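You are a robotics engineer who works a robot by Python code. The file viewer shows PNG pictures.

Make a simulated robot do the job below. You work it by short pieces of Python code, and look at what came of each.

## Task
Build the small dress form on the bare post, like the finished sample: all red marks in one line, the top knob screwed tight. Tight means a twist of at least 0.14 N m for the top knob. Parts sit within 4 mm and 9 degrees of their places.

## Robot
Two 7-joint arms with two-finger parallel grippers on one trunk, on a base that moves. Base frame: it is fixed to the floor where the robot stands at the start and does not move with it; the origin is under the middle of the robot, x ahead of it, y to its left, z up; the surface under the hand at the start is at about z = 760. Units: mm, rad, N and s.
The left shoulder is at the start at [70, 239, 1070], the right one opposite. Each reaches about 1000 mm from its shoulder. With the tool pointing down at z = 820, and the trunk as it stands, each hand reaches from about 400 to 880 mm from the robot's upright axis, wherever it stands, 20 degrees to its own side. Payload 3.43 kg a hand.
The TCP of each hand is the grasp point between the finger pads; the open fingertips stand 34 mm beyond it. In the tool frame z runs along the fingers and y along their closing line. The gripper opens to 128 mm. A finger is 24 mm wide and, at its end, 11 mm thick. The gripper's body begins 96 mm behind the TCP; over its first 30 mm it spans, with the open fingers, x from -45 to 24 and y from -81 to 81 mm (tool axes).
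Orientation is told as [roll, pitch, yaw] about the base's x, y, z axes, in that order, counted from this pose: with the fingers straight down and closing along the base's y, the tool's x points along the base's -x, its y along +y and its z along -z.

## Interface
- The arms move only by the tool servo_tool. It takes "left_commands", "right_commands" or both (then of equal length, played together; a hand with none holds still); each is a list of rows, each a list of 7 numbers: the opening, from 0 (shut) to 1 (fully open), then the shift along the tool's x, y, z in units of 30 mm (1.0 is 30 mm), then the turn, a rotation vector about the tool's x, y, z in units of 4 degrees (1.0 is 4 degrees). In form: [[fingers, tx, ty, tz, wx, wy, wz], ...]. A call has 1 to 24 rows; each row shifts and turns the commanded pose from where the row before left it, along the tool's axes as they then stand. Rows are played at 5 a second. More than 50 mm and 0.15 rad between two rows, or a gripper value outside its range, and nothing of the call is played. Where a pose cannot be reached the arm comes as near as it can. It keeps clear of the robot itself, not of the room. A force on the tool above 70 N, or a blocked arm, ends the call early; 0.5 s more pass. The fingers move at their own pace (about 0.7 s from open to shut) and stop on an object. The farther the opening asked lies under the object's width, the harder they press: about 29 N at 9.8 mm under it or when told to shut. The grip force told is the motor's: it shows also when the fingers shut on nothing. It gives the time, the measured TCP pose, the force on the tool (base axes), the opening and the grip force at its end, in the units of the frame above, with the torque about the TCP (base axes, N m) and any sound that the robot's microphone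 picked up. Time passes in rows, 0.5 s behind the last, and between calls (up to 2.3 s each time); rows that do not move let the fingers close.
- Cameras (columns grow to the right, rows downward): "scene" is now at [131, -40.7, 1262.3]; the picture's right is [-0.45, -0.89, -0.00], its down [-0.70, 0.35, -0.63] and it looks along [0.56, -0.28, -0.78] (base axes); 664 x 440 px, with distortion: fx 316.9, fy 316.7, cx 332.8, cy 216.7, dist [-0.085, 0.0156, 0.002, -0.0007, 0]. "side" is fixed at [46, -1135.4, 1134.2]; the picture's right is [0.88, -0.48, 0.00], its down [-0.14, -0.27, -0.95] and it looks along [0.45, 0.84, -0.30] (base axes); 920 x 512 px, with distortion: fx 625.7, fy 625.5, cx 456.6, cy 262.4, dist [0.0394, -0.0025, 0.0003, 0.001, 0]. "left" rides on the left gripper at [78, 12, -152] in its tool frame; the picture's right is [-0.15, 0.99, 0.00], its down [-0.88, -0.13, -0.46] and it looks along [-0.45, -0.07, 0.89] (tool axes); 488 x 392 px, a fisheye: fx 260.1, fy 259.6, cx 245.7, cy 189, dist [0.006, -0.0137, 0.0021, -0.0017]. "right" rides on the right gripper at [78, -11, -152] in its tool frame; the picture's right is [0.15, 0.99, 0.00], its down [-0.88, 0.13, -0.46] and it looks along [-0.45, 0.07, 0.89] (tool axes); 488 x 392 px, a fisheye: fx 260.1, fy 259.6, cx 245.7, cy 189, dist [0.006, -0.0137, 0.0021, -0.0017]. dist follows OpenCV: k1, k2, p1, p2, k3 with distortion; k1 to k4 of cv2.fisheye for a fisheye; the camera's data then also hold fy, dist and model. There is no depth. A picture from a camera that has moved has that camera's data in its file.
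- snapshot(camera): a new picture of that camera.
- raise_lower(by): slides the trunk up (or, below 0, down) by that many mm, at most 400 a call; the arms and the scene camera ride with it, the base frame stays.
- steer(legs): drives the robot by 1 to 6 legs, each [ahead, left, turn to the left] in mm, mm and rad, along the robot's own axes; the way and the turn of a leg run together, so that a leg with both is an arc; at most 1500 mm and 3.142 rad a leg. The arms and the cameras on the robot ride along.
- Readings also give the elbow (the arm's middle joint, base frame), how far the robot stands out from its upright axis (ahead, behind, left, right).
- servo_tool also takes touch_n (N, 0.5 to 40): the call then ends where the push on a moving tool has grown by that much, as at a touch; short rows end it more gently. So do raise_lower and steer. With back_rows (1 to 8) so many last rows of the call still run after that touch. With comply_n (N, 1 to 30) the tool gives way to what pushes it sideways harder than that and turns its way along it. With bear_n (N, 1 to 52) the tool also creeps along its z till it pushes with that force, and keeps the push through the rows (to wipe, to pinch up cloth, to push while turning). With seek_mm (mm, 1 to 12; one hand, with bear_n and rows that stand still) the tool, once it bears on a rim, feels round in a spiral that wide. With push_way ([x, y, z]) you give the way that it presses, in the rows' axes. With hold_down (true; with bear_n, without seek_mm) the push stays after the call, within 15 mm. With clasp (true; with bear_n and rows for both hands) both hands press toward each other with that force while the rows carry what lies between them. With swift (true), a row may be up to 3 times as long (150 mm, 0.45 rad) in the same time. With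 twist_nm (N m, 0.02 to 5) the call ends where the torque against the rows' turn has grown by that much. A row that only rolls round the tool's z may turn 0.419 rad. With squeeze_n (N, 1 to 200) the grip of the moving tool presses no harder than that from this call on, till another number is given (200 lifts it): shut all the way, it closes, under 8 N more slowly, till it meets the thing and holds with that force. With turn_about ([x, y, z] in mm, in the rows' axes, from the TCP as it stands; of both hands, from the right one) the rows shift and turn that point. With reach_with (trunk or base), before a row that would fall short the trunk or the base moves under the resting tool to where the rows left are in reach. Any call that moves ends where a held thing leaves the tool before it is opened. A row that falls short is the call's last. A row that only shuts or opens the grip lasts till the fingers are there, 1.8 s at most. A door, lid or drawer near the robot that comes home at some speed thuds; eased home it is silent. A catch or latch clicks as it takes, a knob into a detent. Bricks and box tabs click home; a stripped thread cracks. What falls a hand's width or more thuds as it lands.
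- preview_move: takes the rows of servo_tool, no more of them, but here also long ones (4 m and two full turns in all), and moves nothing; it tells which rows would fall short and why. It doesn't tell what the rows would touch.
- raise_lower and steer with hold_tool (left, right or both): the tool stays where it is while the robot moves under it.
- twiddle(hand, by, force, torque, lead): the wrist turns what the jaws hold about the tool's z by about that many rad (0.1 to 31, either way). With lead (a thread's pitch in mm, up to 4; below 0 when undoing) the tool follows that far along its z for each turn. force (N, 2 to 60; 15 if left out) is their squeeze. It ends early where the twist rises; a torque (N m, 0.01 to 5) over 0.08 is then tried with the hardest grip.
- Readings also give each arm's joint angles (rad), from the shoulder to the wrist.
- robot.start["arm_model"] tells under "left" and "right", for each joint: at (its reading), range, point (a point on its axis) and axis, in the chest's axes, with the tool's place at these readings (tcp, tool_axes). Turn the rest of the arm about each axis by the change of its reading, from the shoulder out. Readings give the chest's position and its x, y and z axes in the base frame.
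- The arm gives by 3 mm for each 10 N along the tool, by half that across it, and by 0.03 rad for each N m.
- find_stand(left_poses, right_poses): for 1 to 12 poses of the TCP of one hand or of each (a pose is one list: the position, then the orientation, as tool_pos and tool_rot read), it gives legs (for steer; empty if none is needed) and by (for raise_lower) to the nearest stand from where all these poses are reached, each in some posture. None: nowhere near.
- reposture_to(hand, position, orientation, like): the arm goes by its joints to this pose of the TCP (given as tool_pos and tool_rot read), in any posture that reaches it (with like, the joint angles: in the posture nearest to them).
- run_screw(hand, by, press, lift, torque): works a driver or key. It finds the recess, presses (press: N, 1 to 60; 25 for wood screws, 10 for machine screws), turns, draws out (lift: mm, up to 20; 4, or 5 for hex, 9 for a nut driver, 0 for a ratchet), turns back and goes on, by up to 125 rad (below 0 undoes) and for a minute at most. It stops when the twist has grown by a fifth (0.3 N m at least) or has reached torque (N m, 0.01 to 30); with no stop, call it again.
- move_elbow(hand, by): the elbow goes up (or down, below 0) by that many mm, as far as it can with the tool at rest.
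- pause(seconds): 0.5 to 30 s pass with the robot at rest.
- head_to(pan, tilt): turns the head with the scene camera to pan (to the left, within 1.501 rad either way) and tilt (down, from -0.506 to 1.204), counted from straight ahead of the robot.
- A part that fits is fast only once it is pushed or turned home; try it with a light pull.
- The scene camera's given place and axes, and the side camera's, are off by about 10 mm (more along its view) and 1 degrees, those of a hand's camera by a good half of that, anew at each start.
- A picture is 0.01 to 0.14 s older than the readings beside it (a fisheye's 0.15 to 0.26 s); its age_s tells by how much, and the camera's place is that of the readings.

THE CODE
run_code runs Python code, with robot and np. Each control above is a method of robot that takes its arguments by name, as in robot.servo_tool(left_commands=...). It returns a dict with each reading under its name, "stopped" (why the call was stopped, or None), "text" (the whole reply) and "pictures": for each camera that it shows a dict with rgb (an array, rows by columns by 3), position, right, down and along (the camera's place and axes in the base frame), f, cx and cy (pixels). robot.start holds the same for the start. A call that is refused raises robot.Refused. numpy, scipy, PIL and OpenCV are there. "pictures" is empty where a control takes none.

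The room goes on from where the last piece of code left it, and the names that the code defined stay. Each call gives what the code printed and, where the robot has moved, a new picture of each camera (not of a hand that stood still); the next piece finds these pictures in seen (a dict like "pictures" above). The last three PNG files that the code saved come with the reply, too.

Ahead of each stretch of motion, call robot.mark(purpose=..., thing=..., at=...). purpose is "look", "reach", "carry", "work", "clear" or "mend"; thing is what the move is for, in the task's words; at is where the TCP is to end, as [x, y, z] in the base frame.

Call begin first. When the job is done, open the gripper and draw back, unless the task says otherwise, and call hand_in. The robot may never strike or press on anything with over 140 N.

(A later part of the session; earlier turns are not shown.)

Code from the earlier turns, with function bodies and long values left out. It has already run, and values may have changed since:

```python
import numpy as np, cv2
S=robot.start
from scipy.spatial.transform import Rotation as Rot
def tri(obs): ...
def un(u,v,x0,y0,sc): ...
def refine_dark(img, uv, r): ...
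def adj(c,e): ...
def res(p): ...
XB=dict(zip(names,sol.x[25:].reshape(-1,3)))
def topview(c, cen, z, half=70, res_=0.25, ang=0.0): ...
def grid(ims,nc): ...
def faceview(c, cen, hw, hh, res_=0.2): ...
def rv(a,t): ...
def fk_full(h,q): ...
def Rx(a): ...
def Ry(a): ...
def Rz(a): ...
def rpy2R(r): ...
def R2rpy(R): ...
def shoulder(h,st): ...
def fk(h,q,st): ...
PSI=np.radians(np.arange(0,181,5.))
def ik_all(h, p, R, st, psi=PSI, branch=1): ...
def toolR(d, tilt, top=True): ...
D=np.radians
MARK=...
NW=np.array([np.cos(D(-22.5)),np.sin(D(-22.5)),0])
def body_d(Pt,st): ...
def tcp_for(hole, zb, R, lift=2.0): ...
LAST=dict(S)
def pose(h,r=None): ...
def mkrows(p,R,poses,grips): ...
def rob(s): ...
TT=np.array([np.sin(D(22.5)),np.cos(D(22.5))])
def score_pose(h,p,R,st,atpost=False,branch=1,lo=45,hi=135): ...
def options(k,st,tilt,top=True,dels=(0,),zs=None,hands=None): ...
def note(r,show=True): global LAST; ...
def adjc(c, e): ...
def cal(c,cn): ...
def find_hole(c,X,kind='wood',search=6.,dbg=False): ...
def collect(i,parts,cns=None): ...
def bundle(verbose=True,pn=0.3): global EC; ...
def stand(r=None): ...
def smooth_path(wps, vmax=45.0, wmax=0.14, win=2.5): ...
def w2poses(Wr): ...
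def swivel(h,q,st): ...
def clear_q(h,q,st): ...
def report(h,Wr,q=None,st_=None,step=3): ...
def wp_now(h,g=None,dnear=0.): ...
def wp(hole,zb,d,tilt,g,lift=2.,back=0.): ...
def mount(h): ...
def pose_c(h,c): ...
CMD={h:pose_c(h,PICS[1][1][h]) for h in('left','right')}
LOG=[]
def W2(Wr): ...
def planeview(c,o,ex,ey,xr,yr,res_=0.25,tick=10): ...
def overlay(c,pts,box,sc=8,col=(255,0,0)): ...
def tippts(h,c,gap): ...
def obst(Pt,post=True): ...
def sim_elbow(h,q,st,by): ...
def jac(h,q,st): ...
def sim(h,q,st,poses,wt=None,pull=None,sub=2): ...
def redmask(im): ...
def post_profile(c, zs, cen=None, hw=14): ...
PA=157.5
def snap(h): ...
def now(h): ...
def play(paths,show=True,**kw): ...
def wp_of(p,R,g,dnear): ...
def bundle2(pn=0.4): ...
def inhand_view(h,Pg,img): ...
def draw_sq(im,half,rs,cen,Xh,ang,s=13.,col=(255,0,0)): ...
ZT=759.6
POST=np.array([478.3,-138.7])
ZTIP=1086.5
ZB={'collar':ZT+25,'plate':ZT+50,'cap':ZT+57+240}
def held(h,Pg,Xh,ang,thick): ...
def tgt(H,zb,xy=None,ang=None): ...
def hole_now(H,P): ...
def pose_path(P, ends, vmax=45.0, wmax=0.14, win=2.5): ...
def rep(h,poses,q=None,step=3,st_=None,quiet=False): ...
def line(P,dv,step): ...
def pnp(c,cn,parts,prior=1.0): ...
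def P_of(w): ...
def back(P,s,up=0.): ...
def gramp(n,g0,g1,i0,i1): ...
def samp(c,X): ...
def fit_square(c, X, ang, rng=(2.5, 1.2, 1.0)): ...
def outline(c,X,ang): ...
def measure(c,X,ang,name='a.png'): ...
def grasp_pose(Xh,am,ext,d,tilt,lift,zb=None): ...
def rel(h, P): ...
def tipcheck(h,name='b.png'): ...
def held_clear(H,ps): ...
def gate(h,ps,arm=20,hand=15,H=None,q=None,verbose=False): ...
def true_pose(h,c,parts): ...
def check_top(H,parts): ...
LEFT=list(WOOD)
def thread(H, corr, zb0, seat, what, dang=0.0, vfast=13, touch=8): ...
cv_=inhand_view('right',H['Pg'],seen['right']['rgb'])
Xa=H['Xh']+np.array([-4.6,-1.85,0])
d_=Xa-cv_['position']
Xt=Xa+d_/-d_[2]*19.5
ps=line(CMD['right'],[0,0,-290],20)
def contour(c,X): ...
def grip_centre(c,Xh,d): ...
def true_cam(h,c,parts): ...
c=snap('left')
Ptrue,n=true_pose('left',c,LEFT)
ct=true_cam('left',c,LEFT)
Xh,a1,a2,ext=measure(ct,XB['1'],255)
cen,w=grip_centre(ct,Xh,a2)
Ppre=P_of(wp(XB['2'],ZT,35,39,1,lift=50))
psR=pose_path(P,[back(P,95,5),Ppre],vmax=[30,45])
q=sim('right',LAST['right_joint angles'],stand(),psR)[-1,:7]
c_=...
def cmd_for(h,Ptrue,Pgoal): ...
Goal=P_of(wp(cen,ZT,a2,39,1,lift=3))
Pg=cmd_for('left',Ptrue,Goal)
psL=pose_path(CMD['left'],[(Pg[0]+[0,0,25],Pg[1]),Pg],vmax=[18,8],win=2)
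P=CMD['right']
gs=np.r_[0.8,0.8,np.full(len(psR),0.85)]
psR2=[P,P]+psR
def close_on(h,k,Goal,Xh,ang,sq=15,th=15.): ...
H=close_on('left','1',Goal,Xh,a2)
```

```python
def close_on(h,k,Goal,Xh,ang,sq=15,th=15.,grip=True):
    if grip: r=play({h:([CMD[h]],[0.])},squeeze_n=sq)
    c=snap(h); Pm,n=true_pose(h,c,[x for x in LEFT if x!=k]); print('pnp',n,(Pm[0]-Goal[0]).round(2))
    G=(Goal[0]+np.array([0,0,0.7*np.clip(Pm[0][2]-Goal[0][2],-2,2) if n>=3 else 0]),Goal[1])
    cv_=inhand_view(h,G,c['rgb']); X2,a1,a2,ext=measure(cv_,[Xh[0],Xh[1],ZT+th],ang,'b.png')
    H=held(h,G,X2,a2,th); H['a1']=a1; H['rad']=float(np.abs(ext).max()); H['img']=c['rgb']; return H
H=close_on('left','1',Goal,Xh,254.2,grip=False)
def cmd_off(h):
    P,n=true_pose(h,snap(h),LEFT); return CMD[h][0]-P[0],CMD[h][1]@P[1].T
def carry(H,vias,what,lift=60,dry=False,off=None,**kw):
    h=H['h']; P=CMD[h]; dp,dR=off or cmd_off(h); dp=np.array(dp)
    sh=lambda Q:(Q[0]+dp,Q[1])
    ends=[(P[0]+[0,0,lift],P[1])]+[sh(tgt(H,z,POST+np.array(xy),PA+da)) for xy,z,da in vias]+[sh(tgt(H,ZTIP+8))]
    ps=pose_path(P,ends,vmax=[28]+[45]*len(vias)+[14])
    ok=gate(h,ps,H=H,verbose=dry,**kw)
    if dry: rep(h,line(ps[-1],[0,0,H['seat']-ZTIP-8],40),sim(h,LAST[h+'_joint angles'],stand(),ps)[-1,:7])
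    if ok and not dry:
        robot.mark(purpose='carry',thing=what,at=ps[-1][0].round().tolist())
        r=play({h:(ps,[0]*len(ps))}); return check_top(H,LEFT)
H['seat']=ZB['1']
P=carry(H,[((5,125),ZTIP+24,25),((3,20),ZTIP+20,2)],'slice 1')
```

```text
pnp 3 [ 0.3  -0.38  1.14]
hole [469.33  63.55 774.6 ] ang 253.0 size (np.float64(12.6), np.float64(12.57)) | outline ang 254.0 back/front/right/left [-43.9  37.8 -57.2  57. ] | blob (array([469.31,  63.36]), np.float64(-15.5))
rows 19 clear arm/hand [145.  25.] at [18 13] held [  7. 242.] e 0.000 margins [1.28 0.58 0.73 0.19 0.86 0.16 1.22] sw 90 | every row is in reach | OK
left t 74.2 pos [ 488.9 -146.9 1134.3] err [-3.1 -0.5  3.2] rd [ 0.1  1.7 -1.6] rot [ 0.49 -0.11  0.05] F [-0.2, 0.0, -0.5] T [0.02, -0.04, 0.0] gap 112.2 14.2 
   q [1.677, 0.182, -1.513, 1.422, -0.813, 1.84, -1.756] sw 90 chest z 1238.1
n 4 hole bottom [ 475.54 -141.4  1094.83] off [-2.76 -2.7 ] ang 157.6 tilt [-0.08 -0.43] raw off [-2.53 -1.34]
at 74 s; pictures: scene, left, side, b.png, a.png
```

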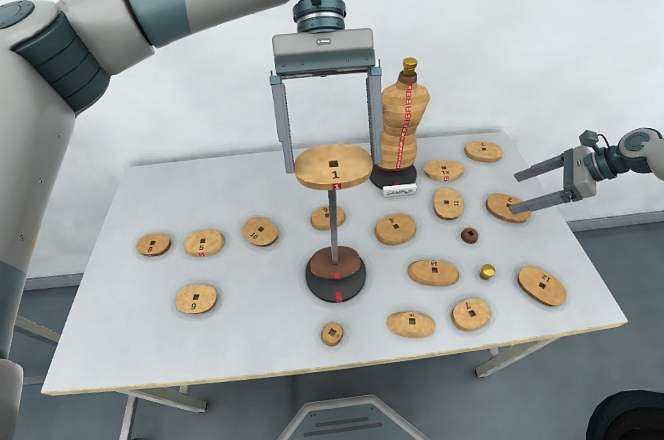

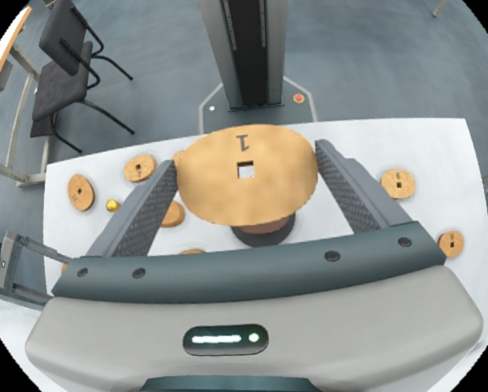

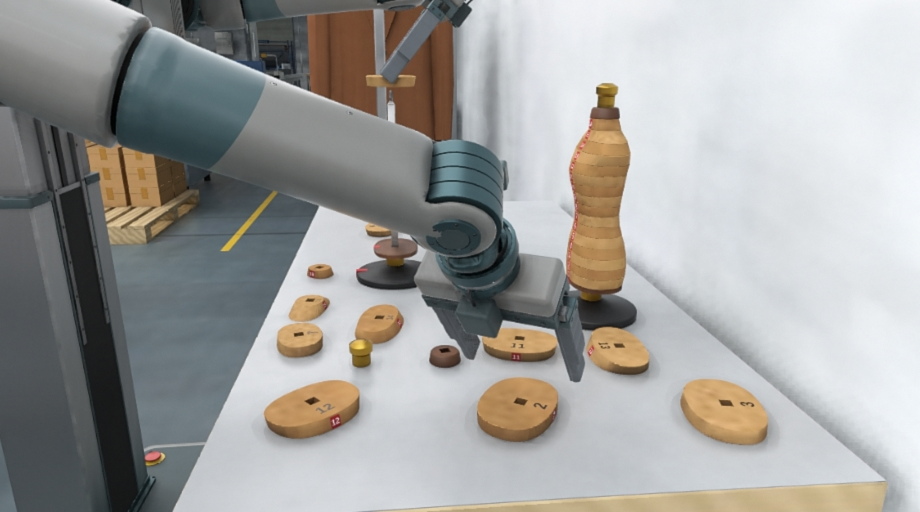

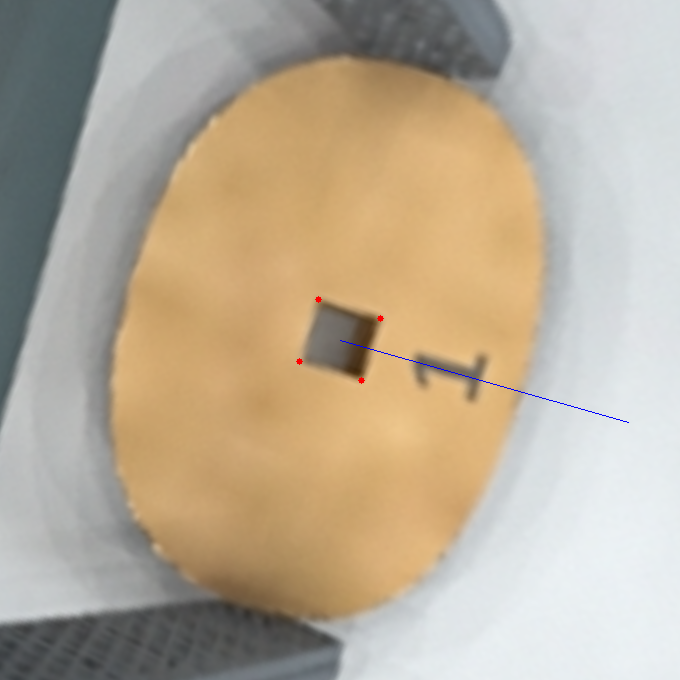

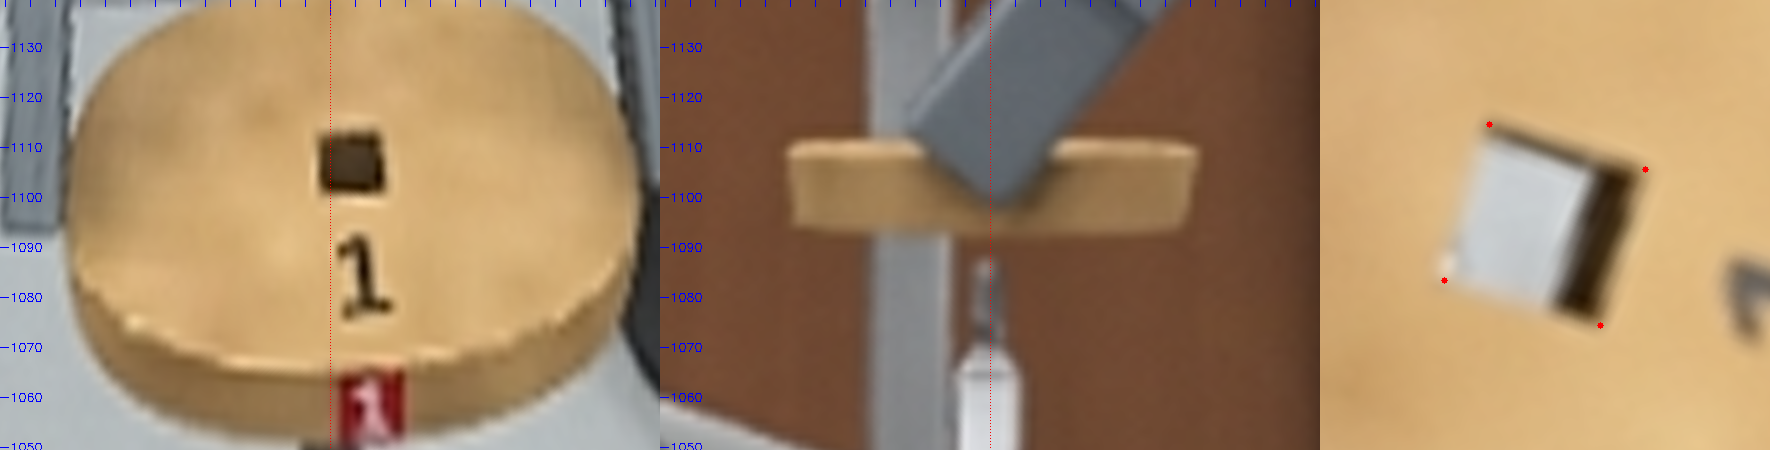

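```python
def scene_direct(H,ztop):
    cs=true_cam('scene',snap('scene'),LEFT); o,rt=post_profile(cs,[z for z in(930,945,960,975,990,1005,1020) if z>H['seat']+8] or [1045])
    g=(o[:,1]>11)&(o[:,1]<13.6); po=np.median(o[g,0]) if g.any() else np.nan
    f=find_hole(cs,np.array([*POST,ztop]),search=8)
    return None if f is None else (round(float((f[1][:2]-POST)@rt[:2]),2),round(float(po),2),rt[:2].round(2))
print(scene_direct(H,1110))
def thread(H,corr,zb0,what,dang=0.,vfast=13,touch=8):
    h=H['h']; seat=H['seat']; P=CMD[h]; R=Rz(D(dang))@P[1]; P1=(P[0]+np.array([corr[0],corr[1],-2])+(P[1]-R)@H['t'],R)
    z1=max(ZTIP-24-min(H['th'],15)-3,seat-4); ps=[P1]+line(P1,[0,0,z1-zb0+2],5); ps+=[ps[-1]]*(2 if z1>seat else 0)
    robot.mark(purpose='carry',thing=what,at=(P1[0]+[0,0,seat-zb0+2]).round().tolist())
    r=play({h:(ps,[0]*len(ps))},touch_n=touch)
    if r['stopped'] or z1<=seat-3.9: return r
    def ease(r):
        F=np.array(r[h+'_ft_force'])[:2]; m=np.linalg.norm(F); d=F/m*min(0.25+m/6,1.5) if m>1.5 else F*0; print('   ease',d.round(2)); return np.array([*d,0])
    P=CMD[h]; e=ease(r)
    if z1-seat>40:
        ps=pose_path(P,[(P[0]+e+[0,0,-15],P[1]),(P[0]+e+[0,0,seat+7-z1],P[1])],vmax=vfast,win=2); r=play({h:(ps,[0]*len(ps))}); z1=seat+7; e=ease(r)
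        if r['stopped'] or np.linalg.norm(r[h+'_ft_force'])>14: print('force!'); return r
    ps=line(CMD[h],e+[0,0,seat-5-z1],4); r=play({h:(ps,[0]*len(ps))},touch_n=5)
    return r
if gate('left',line(CMD['left'],[3,3,-280],20)):
    r=thread(H,(3.4,2.7),1094.5,'slice 1')
    P,n=true_pose('left',snap('left'),LEFT); print(n,hole_now(H,P))
```

```text
(4.23, 0.35, array([-0.45, -0.89]))
rows 15 clear arm/hand [58. 31.] at [ 8 11] held [99 99] e 0.000 margins [1.32 0.55 0.85 1.08 1.71 0.18 0.97] sw 91 | every row is in reach | OK
left t 77.0 pos [ 492.1 -143.8 1084.5] err [-3.3 -0.1  3.5] rd [ 1.5 -0.4 -0.4] rot [ 0.41 -0.14  0.15] F [0.2, -0.4, 0.0] T [0.0, 0.03, 0.0] gap 112.2 14.0 
   q [1.614, 0.195, -1.553, 1.44, -0.876, 1.794, -1.796] sw 90 chest z 1238.5
   ease [ 0. -0.]
left t 81.2 pos [ 493.2 -143.2  862.8] err [-2.2  0.5  2.7] rd [ 0.8 -1.6 -0.2] rot [ 0.17 -0.    0.13] F [-4.3, -4.2, 2.6] T [-0.11, 0.2, 0.03] gap 112.2 13.5 
   q [1.316, 0.157, -1.695, 1.304, -1.154, 1.62, -2.0] sw 90 chest z 1240.7
   ease [-0.9  -0.87]
left t 82.6 pos [ 493.1 -143.2  858.1] err [-1.4  1.4 10. ] rd [ 1.5  0.1 -1.6] rot [ 0.21  0.13 -0.04] F [-1.0, -1.2, 1.5] T [-0.02, 0.06, 0.0] gap 112.2 14.4 
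   q [1.306, 0.15, -1.698, 1.29, -1.159, 1.621, -2.009] sw 90 chest z 1241.2
NOTE stopped in row 4 (left hand): the force on the tool changed by as much as was asked; the commanded pose now lies on the row's line, as far along as the tool got {'stopped in row 4 (left hand)': "the force on the tool changed by as much as was asked; the commanded pose now lies on the row's line, as far along as the tool got"}
5 (array([ 478.706, -137.95 ,  818.049]), np.float64(157.50598984873048), array([ 0.144, -0.152]))
at 83 s; pictures: scene, left, side
```

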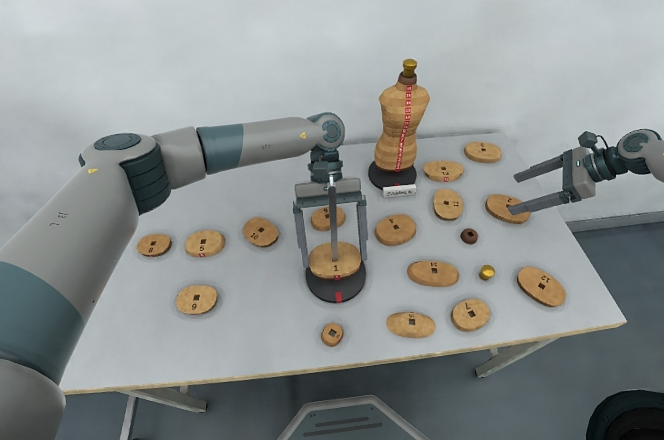

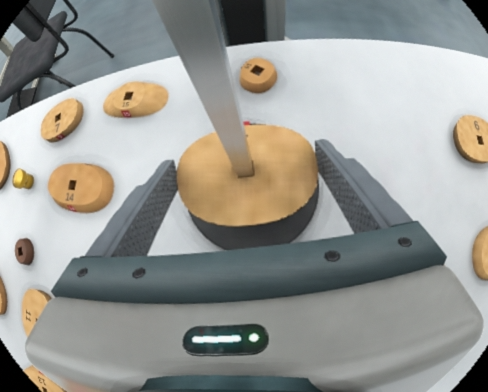

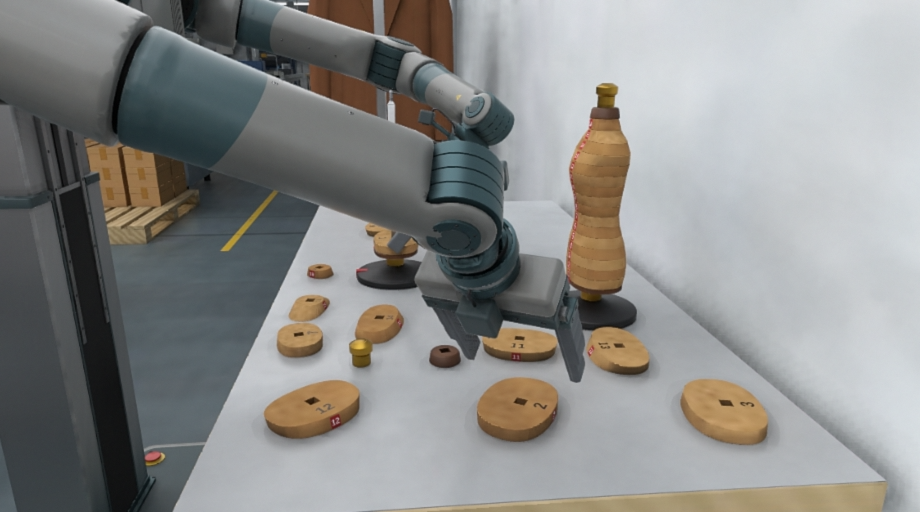

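```python
def prep(h,k,doff,tilt,lift=3.,th=15.):
    c=snap(h); Ptrue,n=true_pose(h,c,LEFT); ct=true_cam(h,c,LEFT); print(k,'pnp',n,(Ptrue[0]-CMD[h][0]).round(1))
    Xh,a1,a2,ext=measure(ct,[*XB[k][:2],ZT+th],MARK[k],None); cen,w=grip_centre(ct,Xh,a2+doff)
    Goal=P_of(wp(cen,ZT,a2+doff,tilt,1,lift=lift)); Pg=cmd_for(h,Ptrue,Goal)
    ps=pose_path(CMD[h],[(Pg[0]+[0,0,22],Pg[1]),Pg],vmax=[18,8],win=2)
    return dict(h=h,k=k,Goal=Goal,Xh=Xh,ang=a2,w=w,ps=ps,gs=gramp(len(ps),LAST[h+'_finger_gap']/128,min(1,(w+20)/128),0,3))
def leave(h,vias,end,gopen,gend,bk=85):
    P=CMD[h]; ps=pose_path(P,[back(P,bk,4)]+list(vias)+[end],vmax=[30]+[45]*(len(vias)+1))
    return [P,P]+ps,np.r_[gopen,gopen,gramp(len(ps),gopen,gend,4,9)]
G=prep('right','2',90,39)
psL,gsL=leave('left',[P_of(wp(POST+[125,90],880,195,39,1))],P_of(wp(XB['5'],ZT,245,39,1,lift=55)),1,0.8)
if gate('left',psL) and gate('right',G['ps']):
    robot.mark(purpose='reach',thing='slice 2 (right hand); the left lets go of slice 1 and goes to slice 5',at=G['ps'][-1][0].round().tolist())
    r=play({'left':(psL,gsL),'right':(G['ps'],G['gs'])})
    H=close_on('right','2',G['Goal'],G['Xh'],G['ang']); LEFT.remove('2'); H['seat']=ZB['2']+1
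    P=carry(H,[((-22,-125),ZTIP+24,-4),((-5,-20),ZTIP+20,0)],'slice 2')
    print(scene_direct(H,hole_now(H,P)[0][2]+15))
```

```text
2 pnp 7 [0.9 1.8 3.1]
hole [ 413.52 -633.21  774.6 ] ang -50.6 size (np.float64(12.97), np.float64(12.97)) | outline ang -53.3 back/front/right/left [-43.8  38.8 -57.2  57.1] | blob (array([ 413.55, -633.37]), np.float64(38.7))
width 82.5 contact along -0.3 -1.6 across 2.5
rows 19 clear arm/hand [58. 30.] at [0 0] held [99 99] e 0.000 margins [1.57 0.52 0.87 1.04 1.71 0.27 0.94] sw 98 | every row is in reach | OK
rows 7 clear arm/hand [330. 257.] at [0 0] held [99 99] e 0.000 margins [2.   1.31 1.21 1.17 1.91 1.14 1.56] sw 104 | every row is in reach | OK
left t 86.9 pos [719.7 124.5 849.4] err [-0.8  1.   0.8] rd [ 1.5  1.4 -0.3] rot [-0.3  -0.51 -0.03] F [-0.2, 0.1, -0.3] T [-0.01, -0.05, 0.01] gap 102.8 0.0 
   q [1.194, 1.019, -1.559, 1.492, -1.037, 1.025, -1.428] sw 98 chest z 1238.8
right t 86.9 pos [ 397.2 -640.2  797.8] err [-1.1  2.4  4.4] rd [1.3 1.3 0.5] rot [-0.72  0.27  0.27] F [0.1, 0.7, 0.1] T [-0.03, 0.0, 0.01] gap 102.8 0.0 
   q [0.902, 1.222, -1.347, 1.297, -0.927, 0.841, -1.4] sw 104 chest z 1238.8
right t 88.4 pos [ 397.5 -641.4  798.1] err [-0.7  1.2  4.7] rd [1.  2.8 0.3] rot [-0.61  0.43  0.27] F [0.4, 0.8, 1.4] T [-0.05, -0.04, -0.03] gap 80.9 13.9 
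   q [0.902, 1.222, -1.347, 1.295, -0.927, 0.845, -1.4] sw 104 chest z 1238.8
pnp 5 [-0.6   1.18  0.98]
hole [ 413.73 -634.2   774.6 ] ang -51.1 size (np.float64(12.64), np.float64(12.66)) | outline ang -53.3 back/front/right/left [-44.2  38.2 -57.2  57.1] | blob (array([ 413.7, -634.2]), np.float64(38.1))
rows 28 clear arm/hand [107.  68.] at [19 26] held [  4. 114.] e 0.060 margins [0.67 0.21 0.36 0.1  0.41 0.04 0.03] sw 146 | every row is in reach | NOT OK
0 [ 398. -643.  800.] [ 0.9   1.21 -1.34  1.26 -0.9   0.86 -1.42] e0.000 sw104 [333. 259.]
3 [ 401. -629.  861.] [ 0.99  1.32 -1.36  1.48 -1.02  0.79 -1.15] e0.000 sw102 [323. 248.]
6 [ 411. -570.  908.] [ 1.11  1.42 -1.47  1.92 -1.76  0.58 -0.01] e0.000 sw101 [282. 190.]
9 [ 421. -510.  953.] [ 1.12  1.34 -1.39  2.25 -2.37  1.    1.  ] e0.000 sw94 [246. 143.]
12 [ 432. -449.  998.] [ 1.2   1.07 -1.33  2.41 -2.43  1.65  1.56] e0.000 sw85 [228. 112.]
15 [ 443. -388. 1044.] [ 1.65  0.74 -1.7   2.36 -2.1   1.93  2.26] e0.000 sw95 [147. 100.]
18 [ 453. -328. 1089.] [ 1.87  0.46 -1.82  2.16 -1.66  1.97  2.76] e0.000 sw106 [107.  98.]
21 [ 464. -265. 1133.] [ 2.23  0.14 -2.18  1.9  -1.14  1.65  2.94] e0.000 sw135 [122.  96.]
24 [ 481. -160. 1138.] [ 2.29 -0.11 -2.18  1.74 -0.93  1.6   2.97] e0.000 sw145 [136.  70.]
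27 [ 487. -129. 1128.] [ 2.28 -0.19 -2.18  1.69 -0.9   1.59  2.97] e0.000 sw146 [141.  68.]
rows 28 min clear arm/hand [107.  68.] max e 0.060 limit margin [0.67 0.21 0.36 0.1  0.41 0.04 0.03] end sw 146
Traceback (most recent call last):
  File "code42", line 18, in <module>
    print(scene_direct(H,hole_now(H,P)[0][2]+15))
                         ~~~~~~~~^^^^^
  File "code29", line 10, in hole_now
    top=P[0]+P[1]@H['t']; Rr=P[1]@H['Rg'].T; ax=Rr[:,2]; m=Rr@np.array([np.cos(D(H['ang'])),np.sin(D(H['ang'])),0])
        ~^^^
TypeError: 'NoneType' object is not subscriptable
at 88 s; pictures: scene, right, left, side, b.png
```

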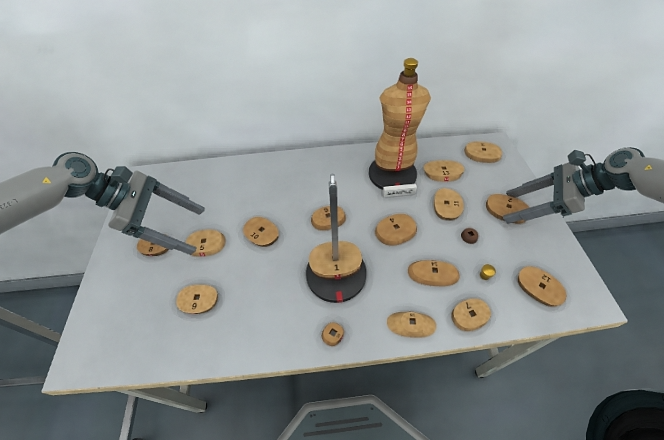

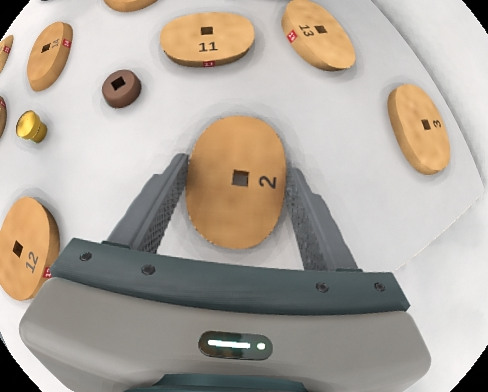

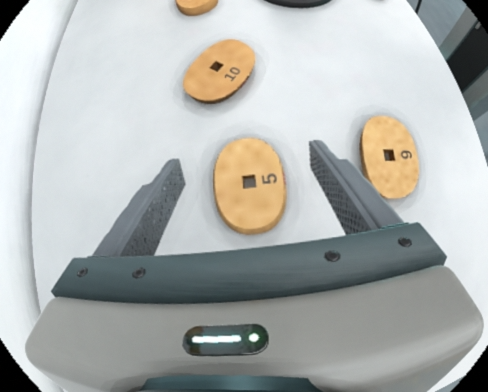

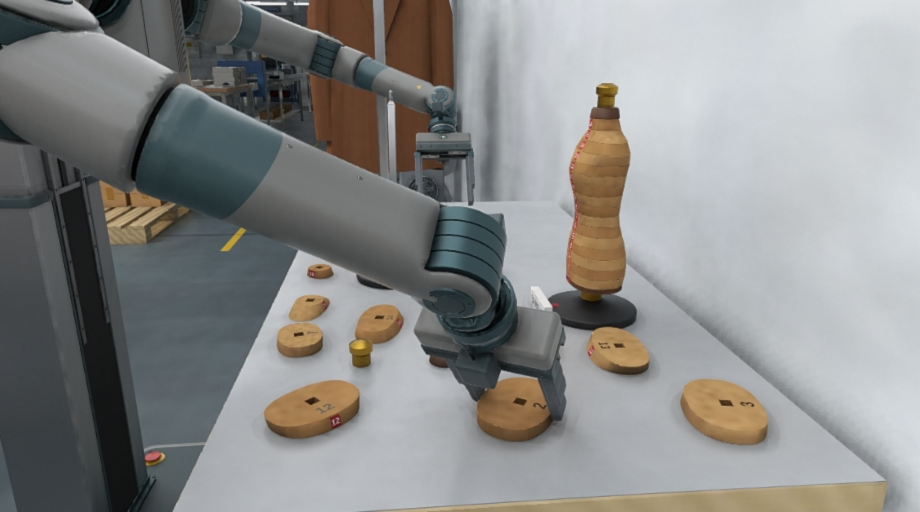

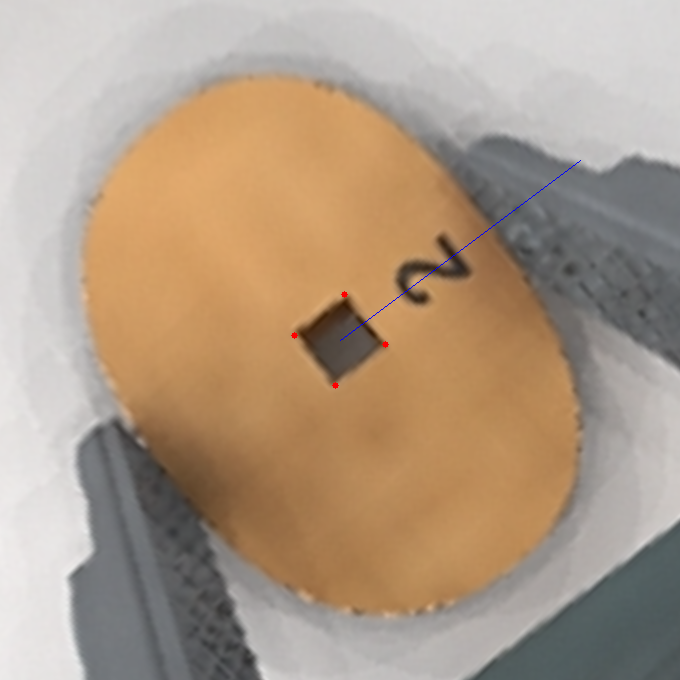

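```python
def hp(H,items):
    # poses of the hand for the held part: (xy, z of underside, mark direction)
    return [tgt(H,z,np.array(xy,float),a) for xy,z,a in items]
X2=H['Xh'][:2]; a0=H['ang']; s0=stand()
for z in(1240,1320,1400):
    s_=s0[:3]+(z,)
    for zb in(ZTIP+8,H['seat']):
        P=tgt(H,zb); s=score_pose('right',P[0],P[1],s_,True,lo=20,hi=175); print(z,zb,[(int(round(np.degrees(PSI[i]))),round(float(s[i]),2)) for i in np.argsort(-s)[:4]])
for z in(1240,1320,1400):
  s_=s0[:3]+(z,)
  for nm,tot in(('through L',PA-a0),('through F',PA-a0-360)):
    ends=hp(H,[(X2,ZT+70,a0)]+[(X2+(POST+[-10,-130]-X2)*t,ZT+70+(ZTIP+24-ZT-70)*t,a0+tot*0.8*t) for t in(0.33,0.66,1)]+[(POST+[0,-20],ZTIP+20,a0+tot*0.97),(POST,ZTIP+8,a0+tot),(POST,H['seat'],a0+tot)])
    ps=pose_path(CMD['right'],ends); print(z,nm,end=' '); q=rep('right',ps,st_=s_,quiet=True); print(q.round(2))
```

```text
1240 1094.5 [(155, 0.12), (160, 0.11), (165, 0.07), (150, 0.07)]
1240 832.6 [(110, -0.0), (115, -0.01), (120, -0.02), (125, -0.03)]
1320 1094.5 [(160, 0.05), (155, 0.03), (165, 0.0), (110, -0.01)]
1320 832.6 [(115, -0.04), (110, -0.04), (120, -0.04), (105, -0.04)]
1400 1094.5 [(105, 0.02), (110, 0.01), (100, -0.01), (115, -0.01)]
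1400 832.6 [(120, -0.09), (85, -0.09), (115, -0.09), (125, -0.09)]
1240 through L rows 37 min clear arm/hand [-16.  17.] max e 0.064 limit margin [0.98 0.34 0.6  0.77 1.25 0.03 0.03] end sw 103
[ 1.47 -0.06 -1.96  1.64 -1.61  1.85 -2.97]
1240 through F rows 29 min clear arm/hand [52. 20.] max e 0.129 limit margin [0.69 0.05 0.06 0.04 0.5  0.04 0.04] end sw 149
[ 1.85 -0.35 -2.5   1.51 -1.03  1.28  2.96]
1320 through L rows 37 min clear arm/hand [23. 27.] max e 0.050 limit margin [1.17 0.21 0.36 0.81 1.27 0.03 0.04] end sw 116
[ 1.46 -0.19 -2.21  1.5  -1.56  1.63 -2.97]
1320 through F rows 29 min clear arm/hand [55. 32.] max e 0.156 limit margin [0.73 0.04 0.04 0.07 0.27 0.02 0.04] end sw 142
[ 1.62 -0.36 -2.53  1.33 -1.15  1.34  2.96]
1400 through L rows 37 min clear arm/hand [56. 40.] max e 0.173 limit margin [1.35 0.15 0.31 0.74 1.2  0.03 0.03] end sw 115
[ 1.35 -0.25 -2.26  1.34 -1.56  1.66 -2.97]
1400 through F rows 29 min clear arm/hand [123.  25.] max e 0.880 limit margin [1.32 0.41 0.69 0.16 0.08 0.03 0.06] end sw 104
[ 1.62  0.01 -1.84  1.6  -1.49  1.75  2.94]
at 88 s; pictures: none, as the robot has not moved
```

```python
def plan_H(h,k,d,tilt,am=None,X=None,lift=3.,th=15.):
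    X=np.array([*(XB[k] if X is None else X)[:2],ZT+th]); G=P_of(wp(X,ZT,d,tilt,1,lift=lift)); Hh=held(h,G,X,MARK[k] if am is None else am,th); Hh['seat']=ZB[k]+1; Hh['rad']=57; return Hh,G
def carry_ends(H,tot,side,n=3,frac=0.85,lift=60):
    X=H['Xh'][:2]; a0=H['ang']; V=POST+np.array(side,float); z0=ZT+lift; z1=ZTIP+24
    return hp(H,[(X,z0,a0)]+[(X+(V-X)*t,z0+(z1-z0)*t,a0+tot*frac*t) for t in np.arange(1,n+1)/n]+[(POST+np.array(side)*0.15,ZTIP+20,a0+tot*(0.85+0.15*frac)),(POST,ZTIP+8,a0+tot)])
Hb,Gb=plan_H('right','2',a0,39,a0,H['Xh'])
P=CMD['right']; up=lambda P,z:(P[0]+[0,0,z],P[1])
psr=pose_path(P,[up(P,30),up(Gb,40)],vmax=25); q=rep('right',psr,step=4)
q=rep('right',pose_path(up(Gb,40),[Gb]),q,quiet=True)
for tot in(PA-a0,):
    ends=carry_ends(Hb,tot,(-10,-130)); ps=pose_path(Gb,ends+[tgt(Hb,Hb['seat'])]); q2=rep('right',ps,q,step=3)
```

```text
0 [ 398. -643.  799.] [ 0.9   1.21 -1.34  1.26 -0.9   0.86 -1.43] e0.000 sw104 [333. 259.]
4 [ 400. -638.  826.] [ 0.96  1.33 -1.45  1.55 -1.15  0.53 -0.84] e0.000 sw107 [325. 231.]
8 [ 402. -631.  831.] [ 0.96  1.35 -1.49  1.83 -2.36  0.53  0.78] e0.000 sw107 [296. 193.]
12 [ 404. -624.  836.] [ 0.89  1.23 -1.37  1.96 -2.67  1.08  1.48] e0.000 sw99 [252. 184.]
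14 [ 405. -622.  837.] [ 0.89  1.2  -1.35  1.96 -2.68  1.19  1.57] e0.000 sw97 [241. 185.]
rows 15 min clear arm/hand [241. 183.] max e 0.000 limit margin [1.92 1.2  0.99 0.56 0.19 0.82 1.43] end sw 97
rows 4 min clear arm/hand [241. 185.] max e 0.000 limit margin [1.99 1.37 1.19 0.57 0.12 0.83 1.39] end sw 99
0 [ 405. -622.  807.] [ 0.85  1.17 -1.37  1.91 -2.73  1.15  1.6 ] e0.000 sw98 [241. 185.]
3 [ 407. -602.  875.] [ 0.94  1.27 -1.35  2.05 -2.61  1.11  1.4 ] e0.000 sw97 [249. 168.]
6 [ 412. -558.  914.] [ 1.02  1.37 -1.37  2.13 -2.4   0.86  0.96] e0.000 sw98 [260. 156.]
9 [ 417. -515.  953.] [ 1.13  1.41 -1.38  2.12 -1.96  0.73  0.32] e0.000 sw96 [260. 177.]
12 [ 428. -471.  992.] [ 1.22  1.36 -1.35  2.05 -1.49  0.84 -0.33] e0.000 sw92 [245. 140.]
15 [ 439. -426. 1031.] [ 1.29  1.24 -1.29  1.94 -1.2   1.09 -0.76] e0.000 sw86 [222.  95.]
18 [ 451. -380. 1070.] [ 1.37  1.07 -1.25  1.82 -1.05  1.37 -1.04] e0.000 sw80 [197.  95.]
21 [ 464. -330. 1109.] [ 1.45  0.86 -1.24  1.7  -0.96  1.63 -1.25] e0.000 sw77 [168. 121.]
24 [ 477. -274. 1143.] [ 1.52  0.63 -1.25  1.58 -0.9   1.85 -1.45] e0.000 sw75 [172.  80.]
27 [ 489. -177. 1139.] [ 1.53  0.35 -1.28  1.51 -0.91  1.97 -1.62] e0.000 sw76 [161.  50.]
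30 [ 492. -144. 1038.] [ 1.41  0.27 -1.36  1.5  -1.07  1.92 -1.77] e0.000 sw77 [77. 64.]
33 [ 492. -144.  906.] [ 1.24  0.26 -1.46  1.42 -1.26  1.82 -1.92] e0.000 sw78 [57. 29.]
35 [ 492. -144.  870.] [ 1.2   0.24 -1.48  1.37 -1.3   1.79 -1.97] e0.000 sw78 [57. 29.]
rows 36 min clear arm/hand [57. 29.] max e 0.000 limit margin [1.43 0.65 1.08 0.38 0.14 0.03 1.03] end sw 78
at 88 s; pictures: none, as the robot has not moved
```

```python
LEFT.append('2'); MARK['2']=a0; dp,dR=cmd_off('right')
sh=lambda Q:(Q[0]+dp,Q[1])
psr=[P,P]+pose_path(P,[up(P,30),sh(up(Gb,42))],vmax=25)
if gate('right',psr):
    robot.mark(purpose='mend',thing='slice 2: new grip',at=Gb[0].round().tolist())
    r=play({'right':(psr,np.r_[0.8,0.85,np.ones(len(psr)-2)])})
    G=prep('right','2',0,39)
    r=play({'right':(G['ps'],G['gs'])})
    H=close_on('right','2',G['Goal'],G['Xh'],G['ang']); LEFT.remove('2'); H['seat']=ZB['2']+1
```

```text
rows 17 clear arm/hand [243. 185.] at [16 13] held [99 99] e 0.000 margins [1.92 1.2  0.99 0.56 0.18 0.82 1.43] sw 97 | every row is in reach | OK
right t 92.9 pos [ 403.2 -623.4  839.4] err [-0.8  1.5  5.1] rd [ 0.2  2.3 -0.2] rot [-0.77  0.21  0.17] F [0.5, 0.1, 0.0] T [0.03, -0.04, 0.01] gap 127.6 0.2 
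   q [0.843, 1.197, -1.29, 1.972, -2.69, 1.215, 1.548] sw 95 chest z 1240.1
2 pnp 3 [1.3 0.7 4.4]
hole [ 413.43 -633.34  774.6 ] ang -54.1 size (np.float64(12.9), np.float64(12.88)) | outline ang -53.1 back/front/right/left [-44.3  38.4 -56.9  57.4] | blob (array([ 413.47, -633.38]), np.float64(35.4))
width 114.2 contact along -0.3 -0.2 across 0.2
right t 94.6 pos [ 403.1 -619.7  797.6] err [-0.   2.   5.4] rd [ 1.9  0.4 -1.9] rot [-0.75  0.17  0.29] F [-0.1, 0.4, 0.0] T [0.0, 0.01, 0.02] gap 127.6 0.1 
   q [0.777, 1.157, -1.297, 1.908, -2.754, 1.155, 1.59] sw 97 chest z 1240.1
right t 95.6 pos [ 403.6 -619.4  795.8] err [0.5 2.3 3.6] rd [ 1.1  0.4 -0.4] rot [-0.73  0.17  0.29] F [0.0, -0.1, 0.5] T [-0.02, -0.03, 0.02] gap 112.6 12.7 
   q [0.777, 1.157, -1.297, 1.908, -2.751, 1.157, 1.588] sw 97 chest z 1240.1
pnp 2 [-0.29  0.84 -0.31]
hole [ 413.42 -633.79  774.6 ] ang -55.1 size (np.float64(12.95), np.float64(12.85)) | outline ang -52.8 back/front/right/left [-44.6  38.4 -57.5  57.6] | blob (array([ 413.41, -633.84]), np.float64(35.2))
at 96 s; pictures: scene, right, side, b.png
```

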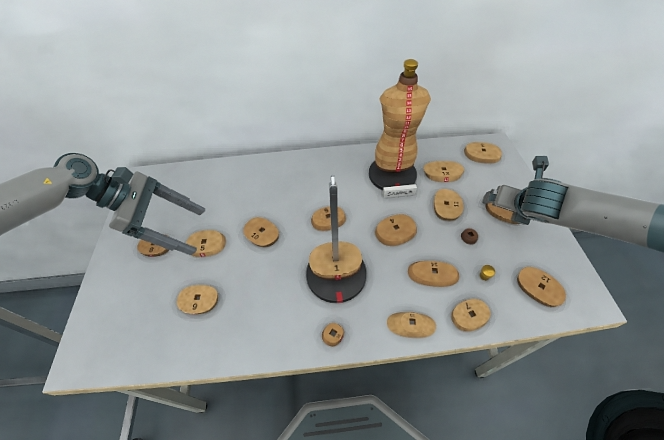

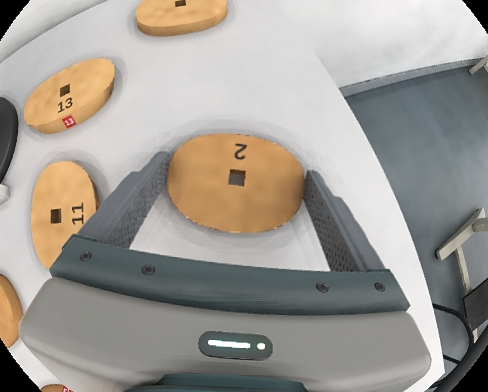

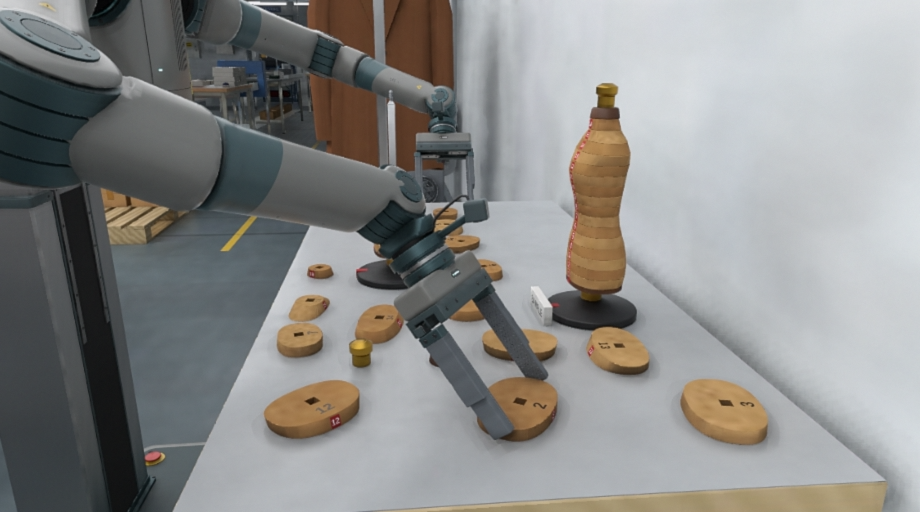

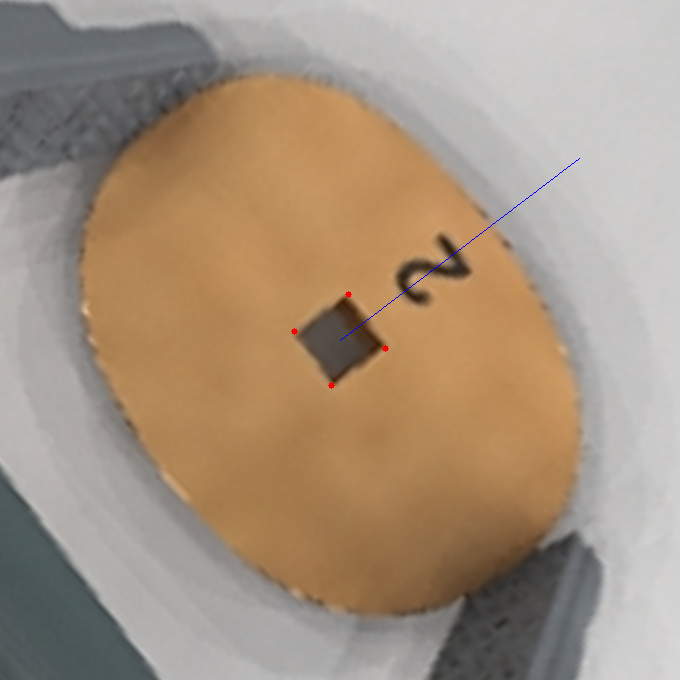

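```python
# undo the small turns that earlier stops put into my own record of the commanded pose
for h in('left','right'):
    Gm=np.eye(3)
    for l in LOG:
        if l[0]==h and l[5]: Gm=l[3][1]@l[1][1].T@Gm
    print(h,np.degrees(Rot.from_matrix(Gm).as_rotvec()).round(2))
    Pt_,n=true_pose(h,snap(h),LEFT); CMD[h]=(Pt_[0],Gm.T@CMD[h][1])
def play(paths,show=True,**kw):
    n=max(len(v[0]) for v in paths.values()); rows={}
    for h,(ps,gs) in paths.items():
        ps=list(ps)+[ps[-1]]*(n-len(ps)); gs=list(gs)+[gs[-1]]*(n-len(gs)); rows[h]=(mkrows(*CMD[h],ps,gs),ps)
    nc=int(np.ceil(n/24)); m=int(np.ceil(n/nc))
    for i in range(0,n,m):
        off={h:(now(h)[0]+pose(h)[0])/2-CMD[h][0] for h in rows}; st_p={h:CMD[h] for h in rows}
        r=robot.servo_tool(**{h+'_commands':rows[h][0][i:i+m] for h in rows},**kw); note(r,False)
        bad=r['stopped'] is not None or 'short' in r['text']
        for h in rows:
            seg=[st_p[h]]+rows[h][1][i:i+m]; CMD[h]=seg[-1]; pc,Rc=now(h); pm=(pc+pose(h)[0])/2
            if r['stopped']:
                best=None
                for a,b in zip(seg,seg[1:]):
                    d=b[0]-a[0]; t=np.clip((pm-off[h]-a[0])@d/(d@d+1e-9),0,1); x=a[0]+t*d; e=np.linalg.norm(pm-off[h]-x)
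                    if best is None or e<best[0]: best=(e,x,b[1] if t>0.5 else a[1])
                CMD[h]=(best[1],best[2])
            if show: print(h[0],'t',r['time_s'],pm.round(1),'err',(pm-CMD[h][0]).round(1),np.degrees(Rot.from_matrix(Rc@CMD[h][1].T).as_rotvec()).round(1),'F',r[h+'_ft_force'],'gap',r[h+'_finger_gap'],'sw %.0f'%swivel(h,r[h+'_joint angles'],stand()))
        extra=[k for k in r if not(k.startswith(('left','right')) and 'short' not in k or k in S or k.startswith('stopped in'))]
        if bad or extra: print('NOTE',(r['stopped'] or '')[:75],{k:r[k] for k in extra})
        if bad: break
    return r
def carry(H,tot,side,what,corr=(0,0,0),lift=60,frac=0.85,ends=None,**kw):
    h=H['h']; P=CMD[h]; dp=P[0]-H['Pg'][0]
    ends=ends or carry_ends(H,tot,side,frac=frac,lift=lift); n=len(ends)
    ends=[(e[0]+dp+np.array(corr)*(i+1)/n,e[1]) for i,e in enumerate(ends)]
    ps=pose_path(P,ends,vmax=[28]+[45]*(n-2)+[14])
    ok=gate(h,ps,H=H,**kw)
    if ok: ok=gate(h,line(ps[-1],[0,0,H['seat']-ZTIP-8],30),q=sim(h,LAST[h+'_joint angles'],stand(),ps)[-1,:7],hand=8)
    if ok:
        robot.mark(purpose='carry',thing=what,at=ps[-1][0].round().tolist())
        r=play({h:(ps,[0]*len(ps))})
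        if r['stopped'] is None:
            P=check_top(H,LEFT); H['hb']=hole_now(H,P)[0]; H['sd']=scene_direct(H,H['hb'][2]+H['th']); o=H['hb'][:2]-POST
            print('pnp depth %.2f right %.2f | scene right (hole, post)'%(o@NW[:2],-o@TT),H['sd']); return P
P=carry(H,PA-H['ang'],(-10,-130),'slice 2')
```

```text
left [ 0.21  0.13 -0.04]
right [ 0.38 -0.27 -0.15]
rows 32 clear arm/hand [145.  45.] at [31 27] held [  8. 113.] e 0.000 margins [1.42 0.66 1.24 0.38 0.13 0.03 1.3 ] sw 78 | every row is in reach | OK
rows 9 clear arm/hand [57. 29.] at [8 8] held [99 99] e 0.000 margins [1.46 0.65 1.06 1.02 1.58 0.05 1.02] sw 80 | every row | OK
r t 99.4 [ 434.2 -433.7 1020.2] err [-0.5  3.1 -0.5] [ 0.1 -0.1  0. ] F [-0.3, 0.6, -0.9] gap 112.6 sw 86
r t 103.9 [ 489.2 -143.9 1130.8] err [-3.1  0.5 -0.3] [-0.2 -0.   0. ] F [-0.3, -0.8, -0.2] gap 112.6 sw 92
n 3 hole bottom [ 473.55 -135.24 1093.15] off [-4.75  3.46] ang 157.6 tilt [0.   0.13] raw off [-3.35  0.2 ]
pnp depth -5.71 right -1.38 | scene right (hole, post) (1.11, 0.34, array([-0.47, -0.89]))
at 104 s; pictures: scene, right, side, a.png
```

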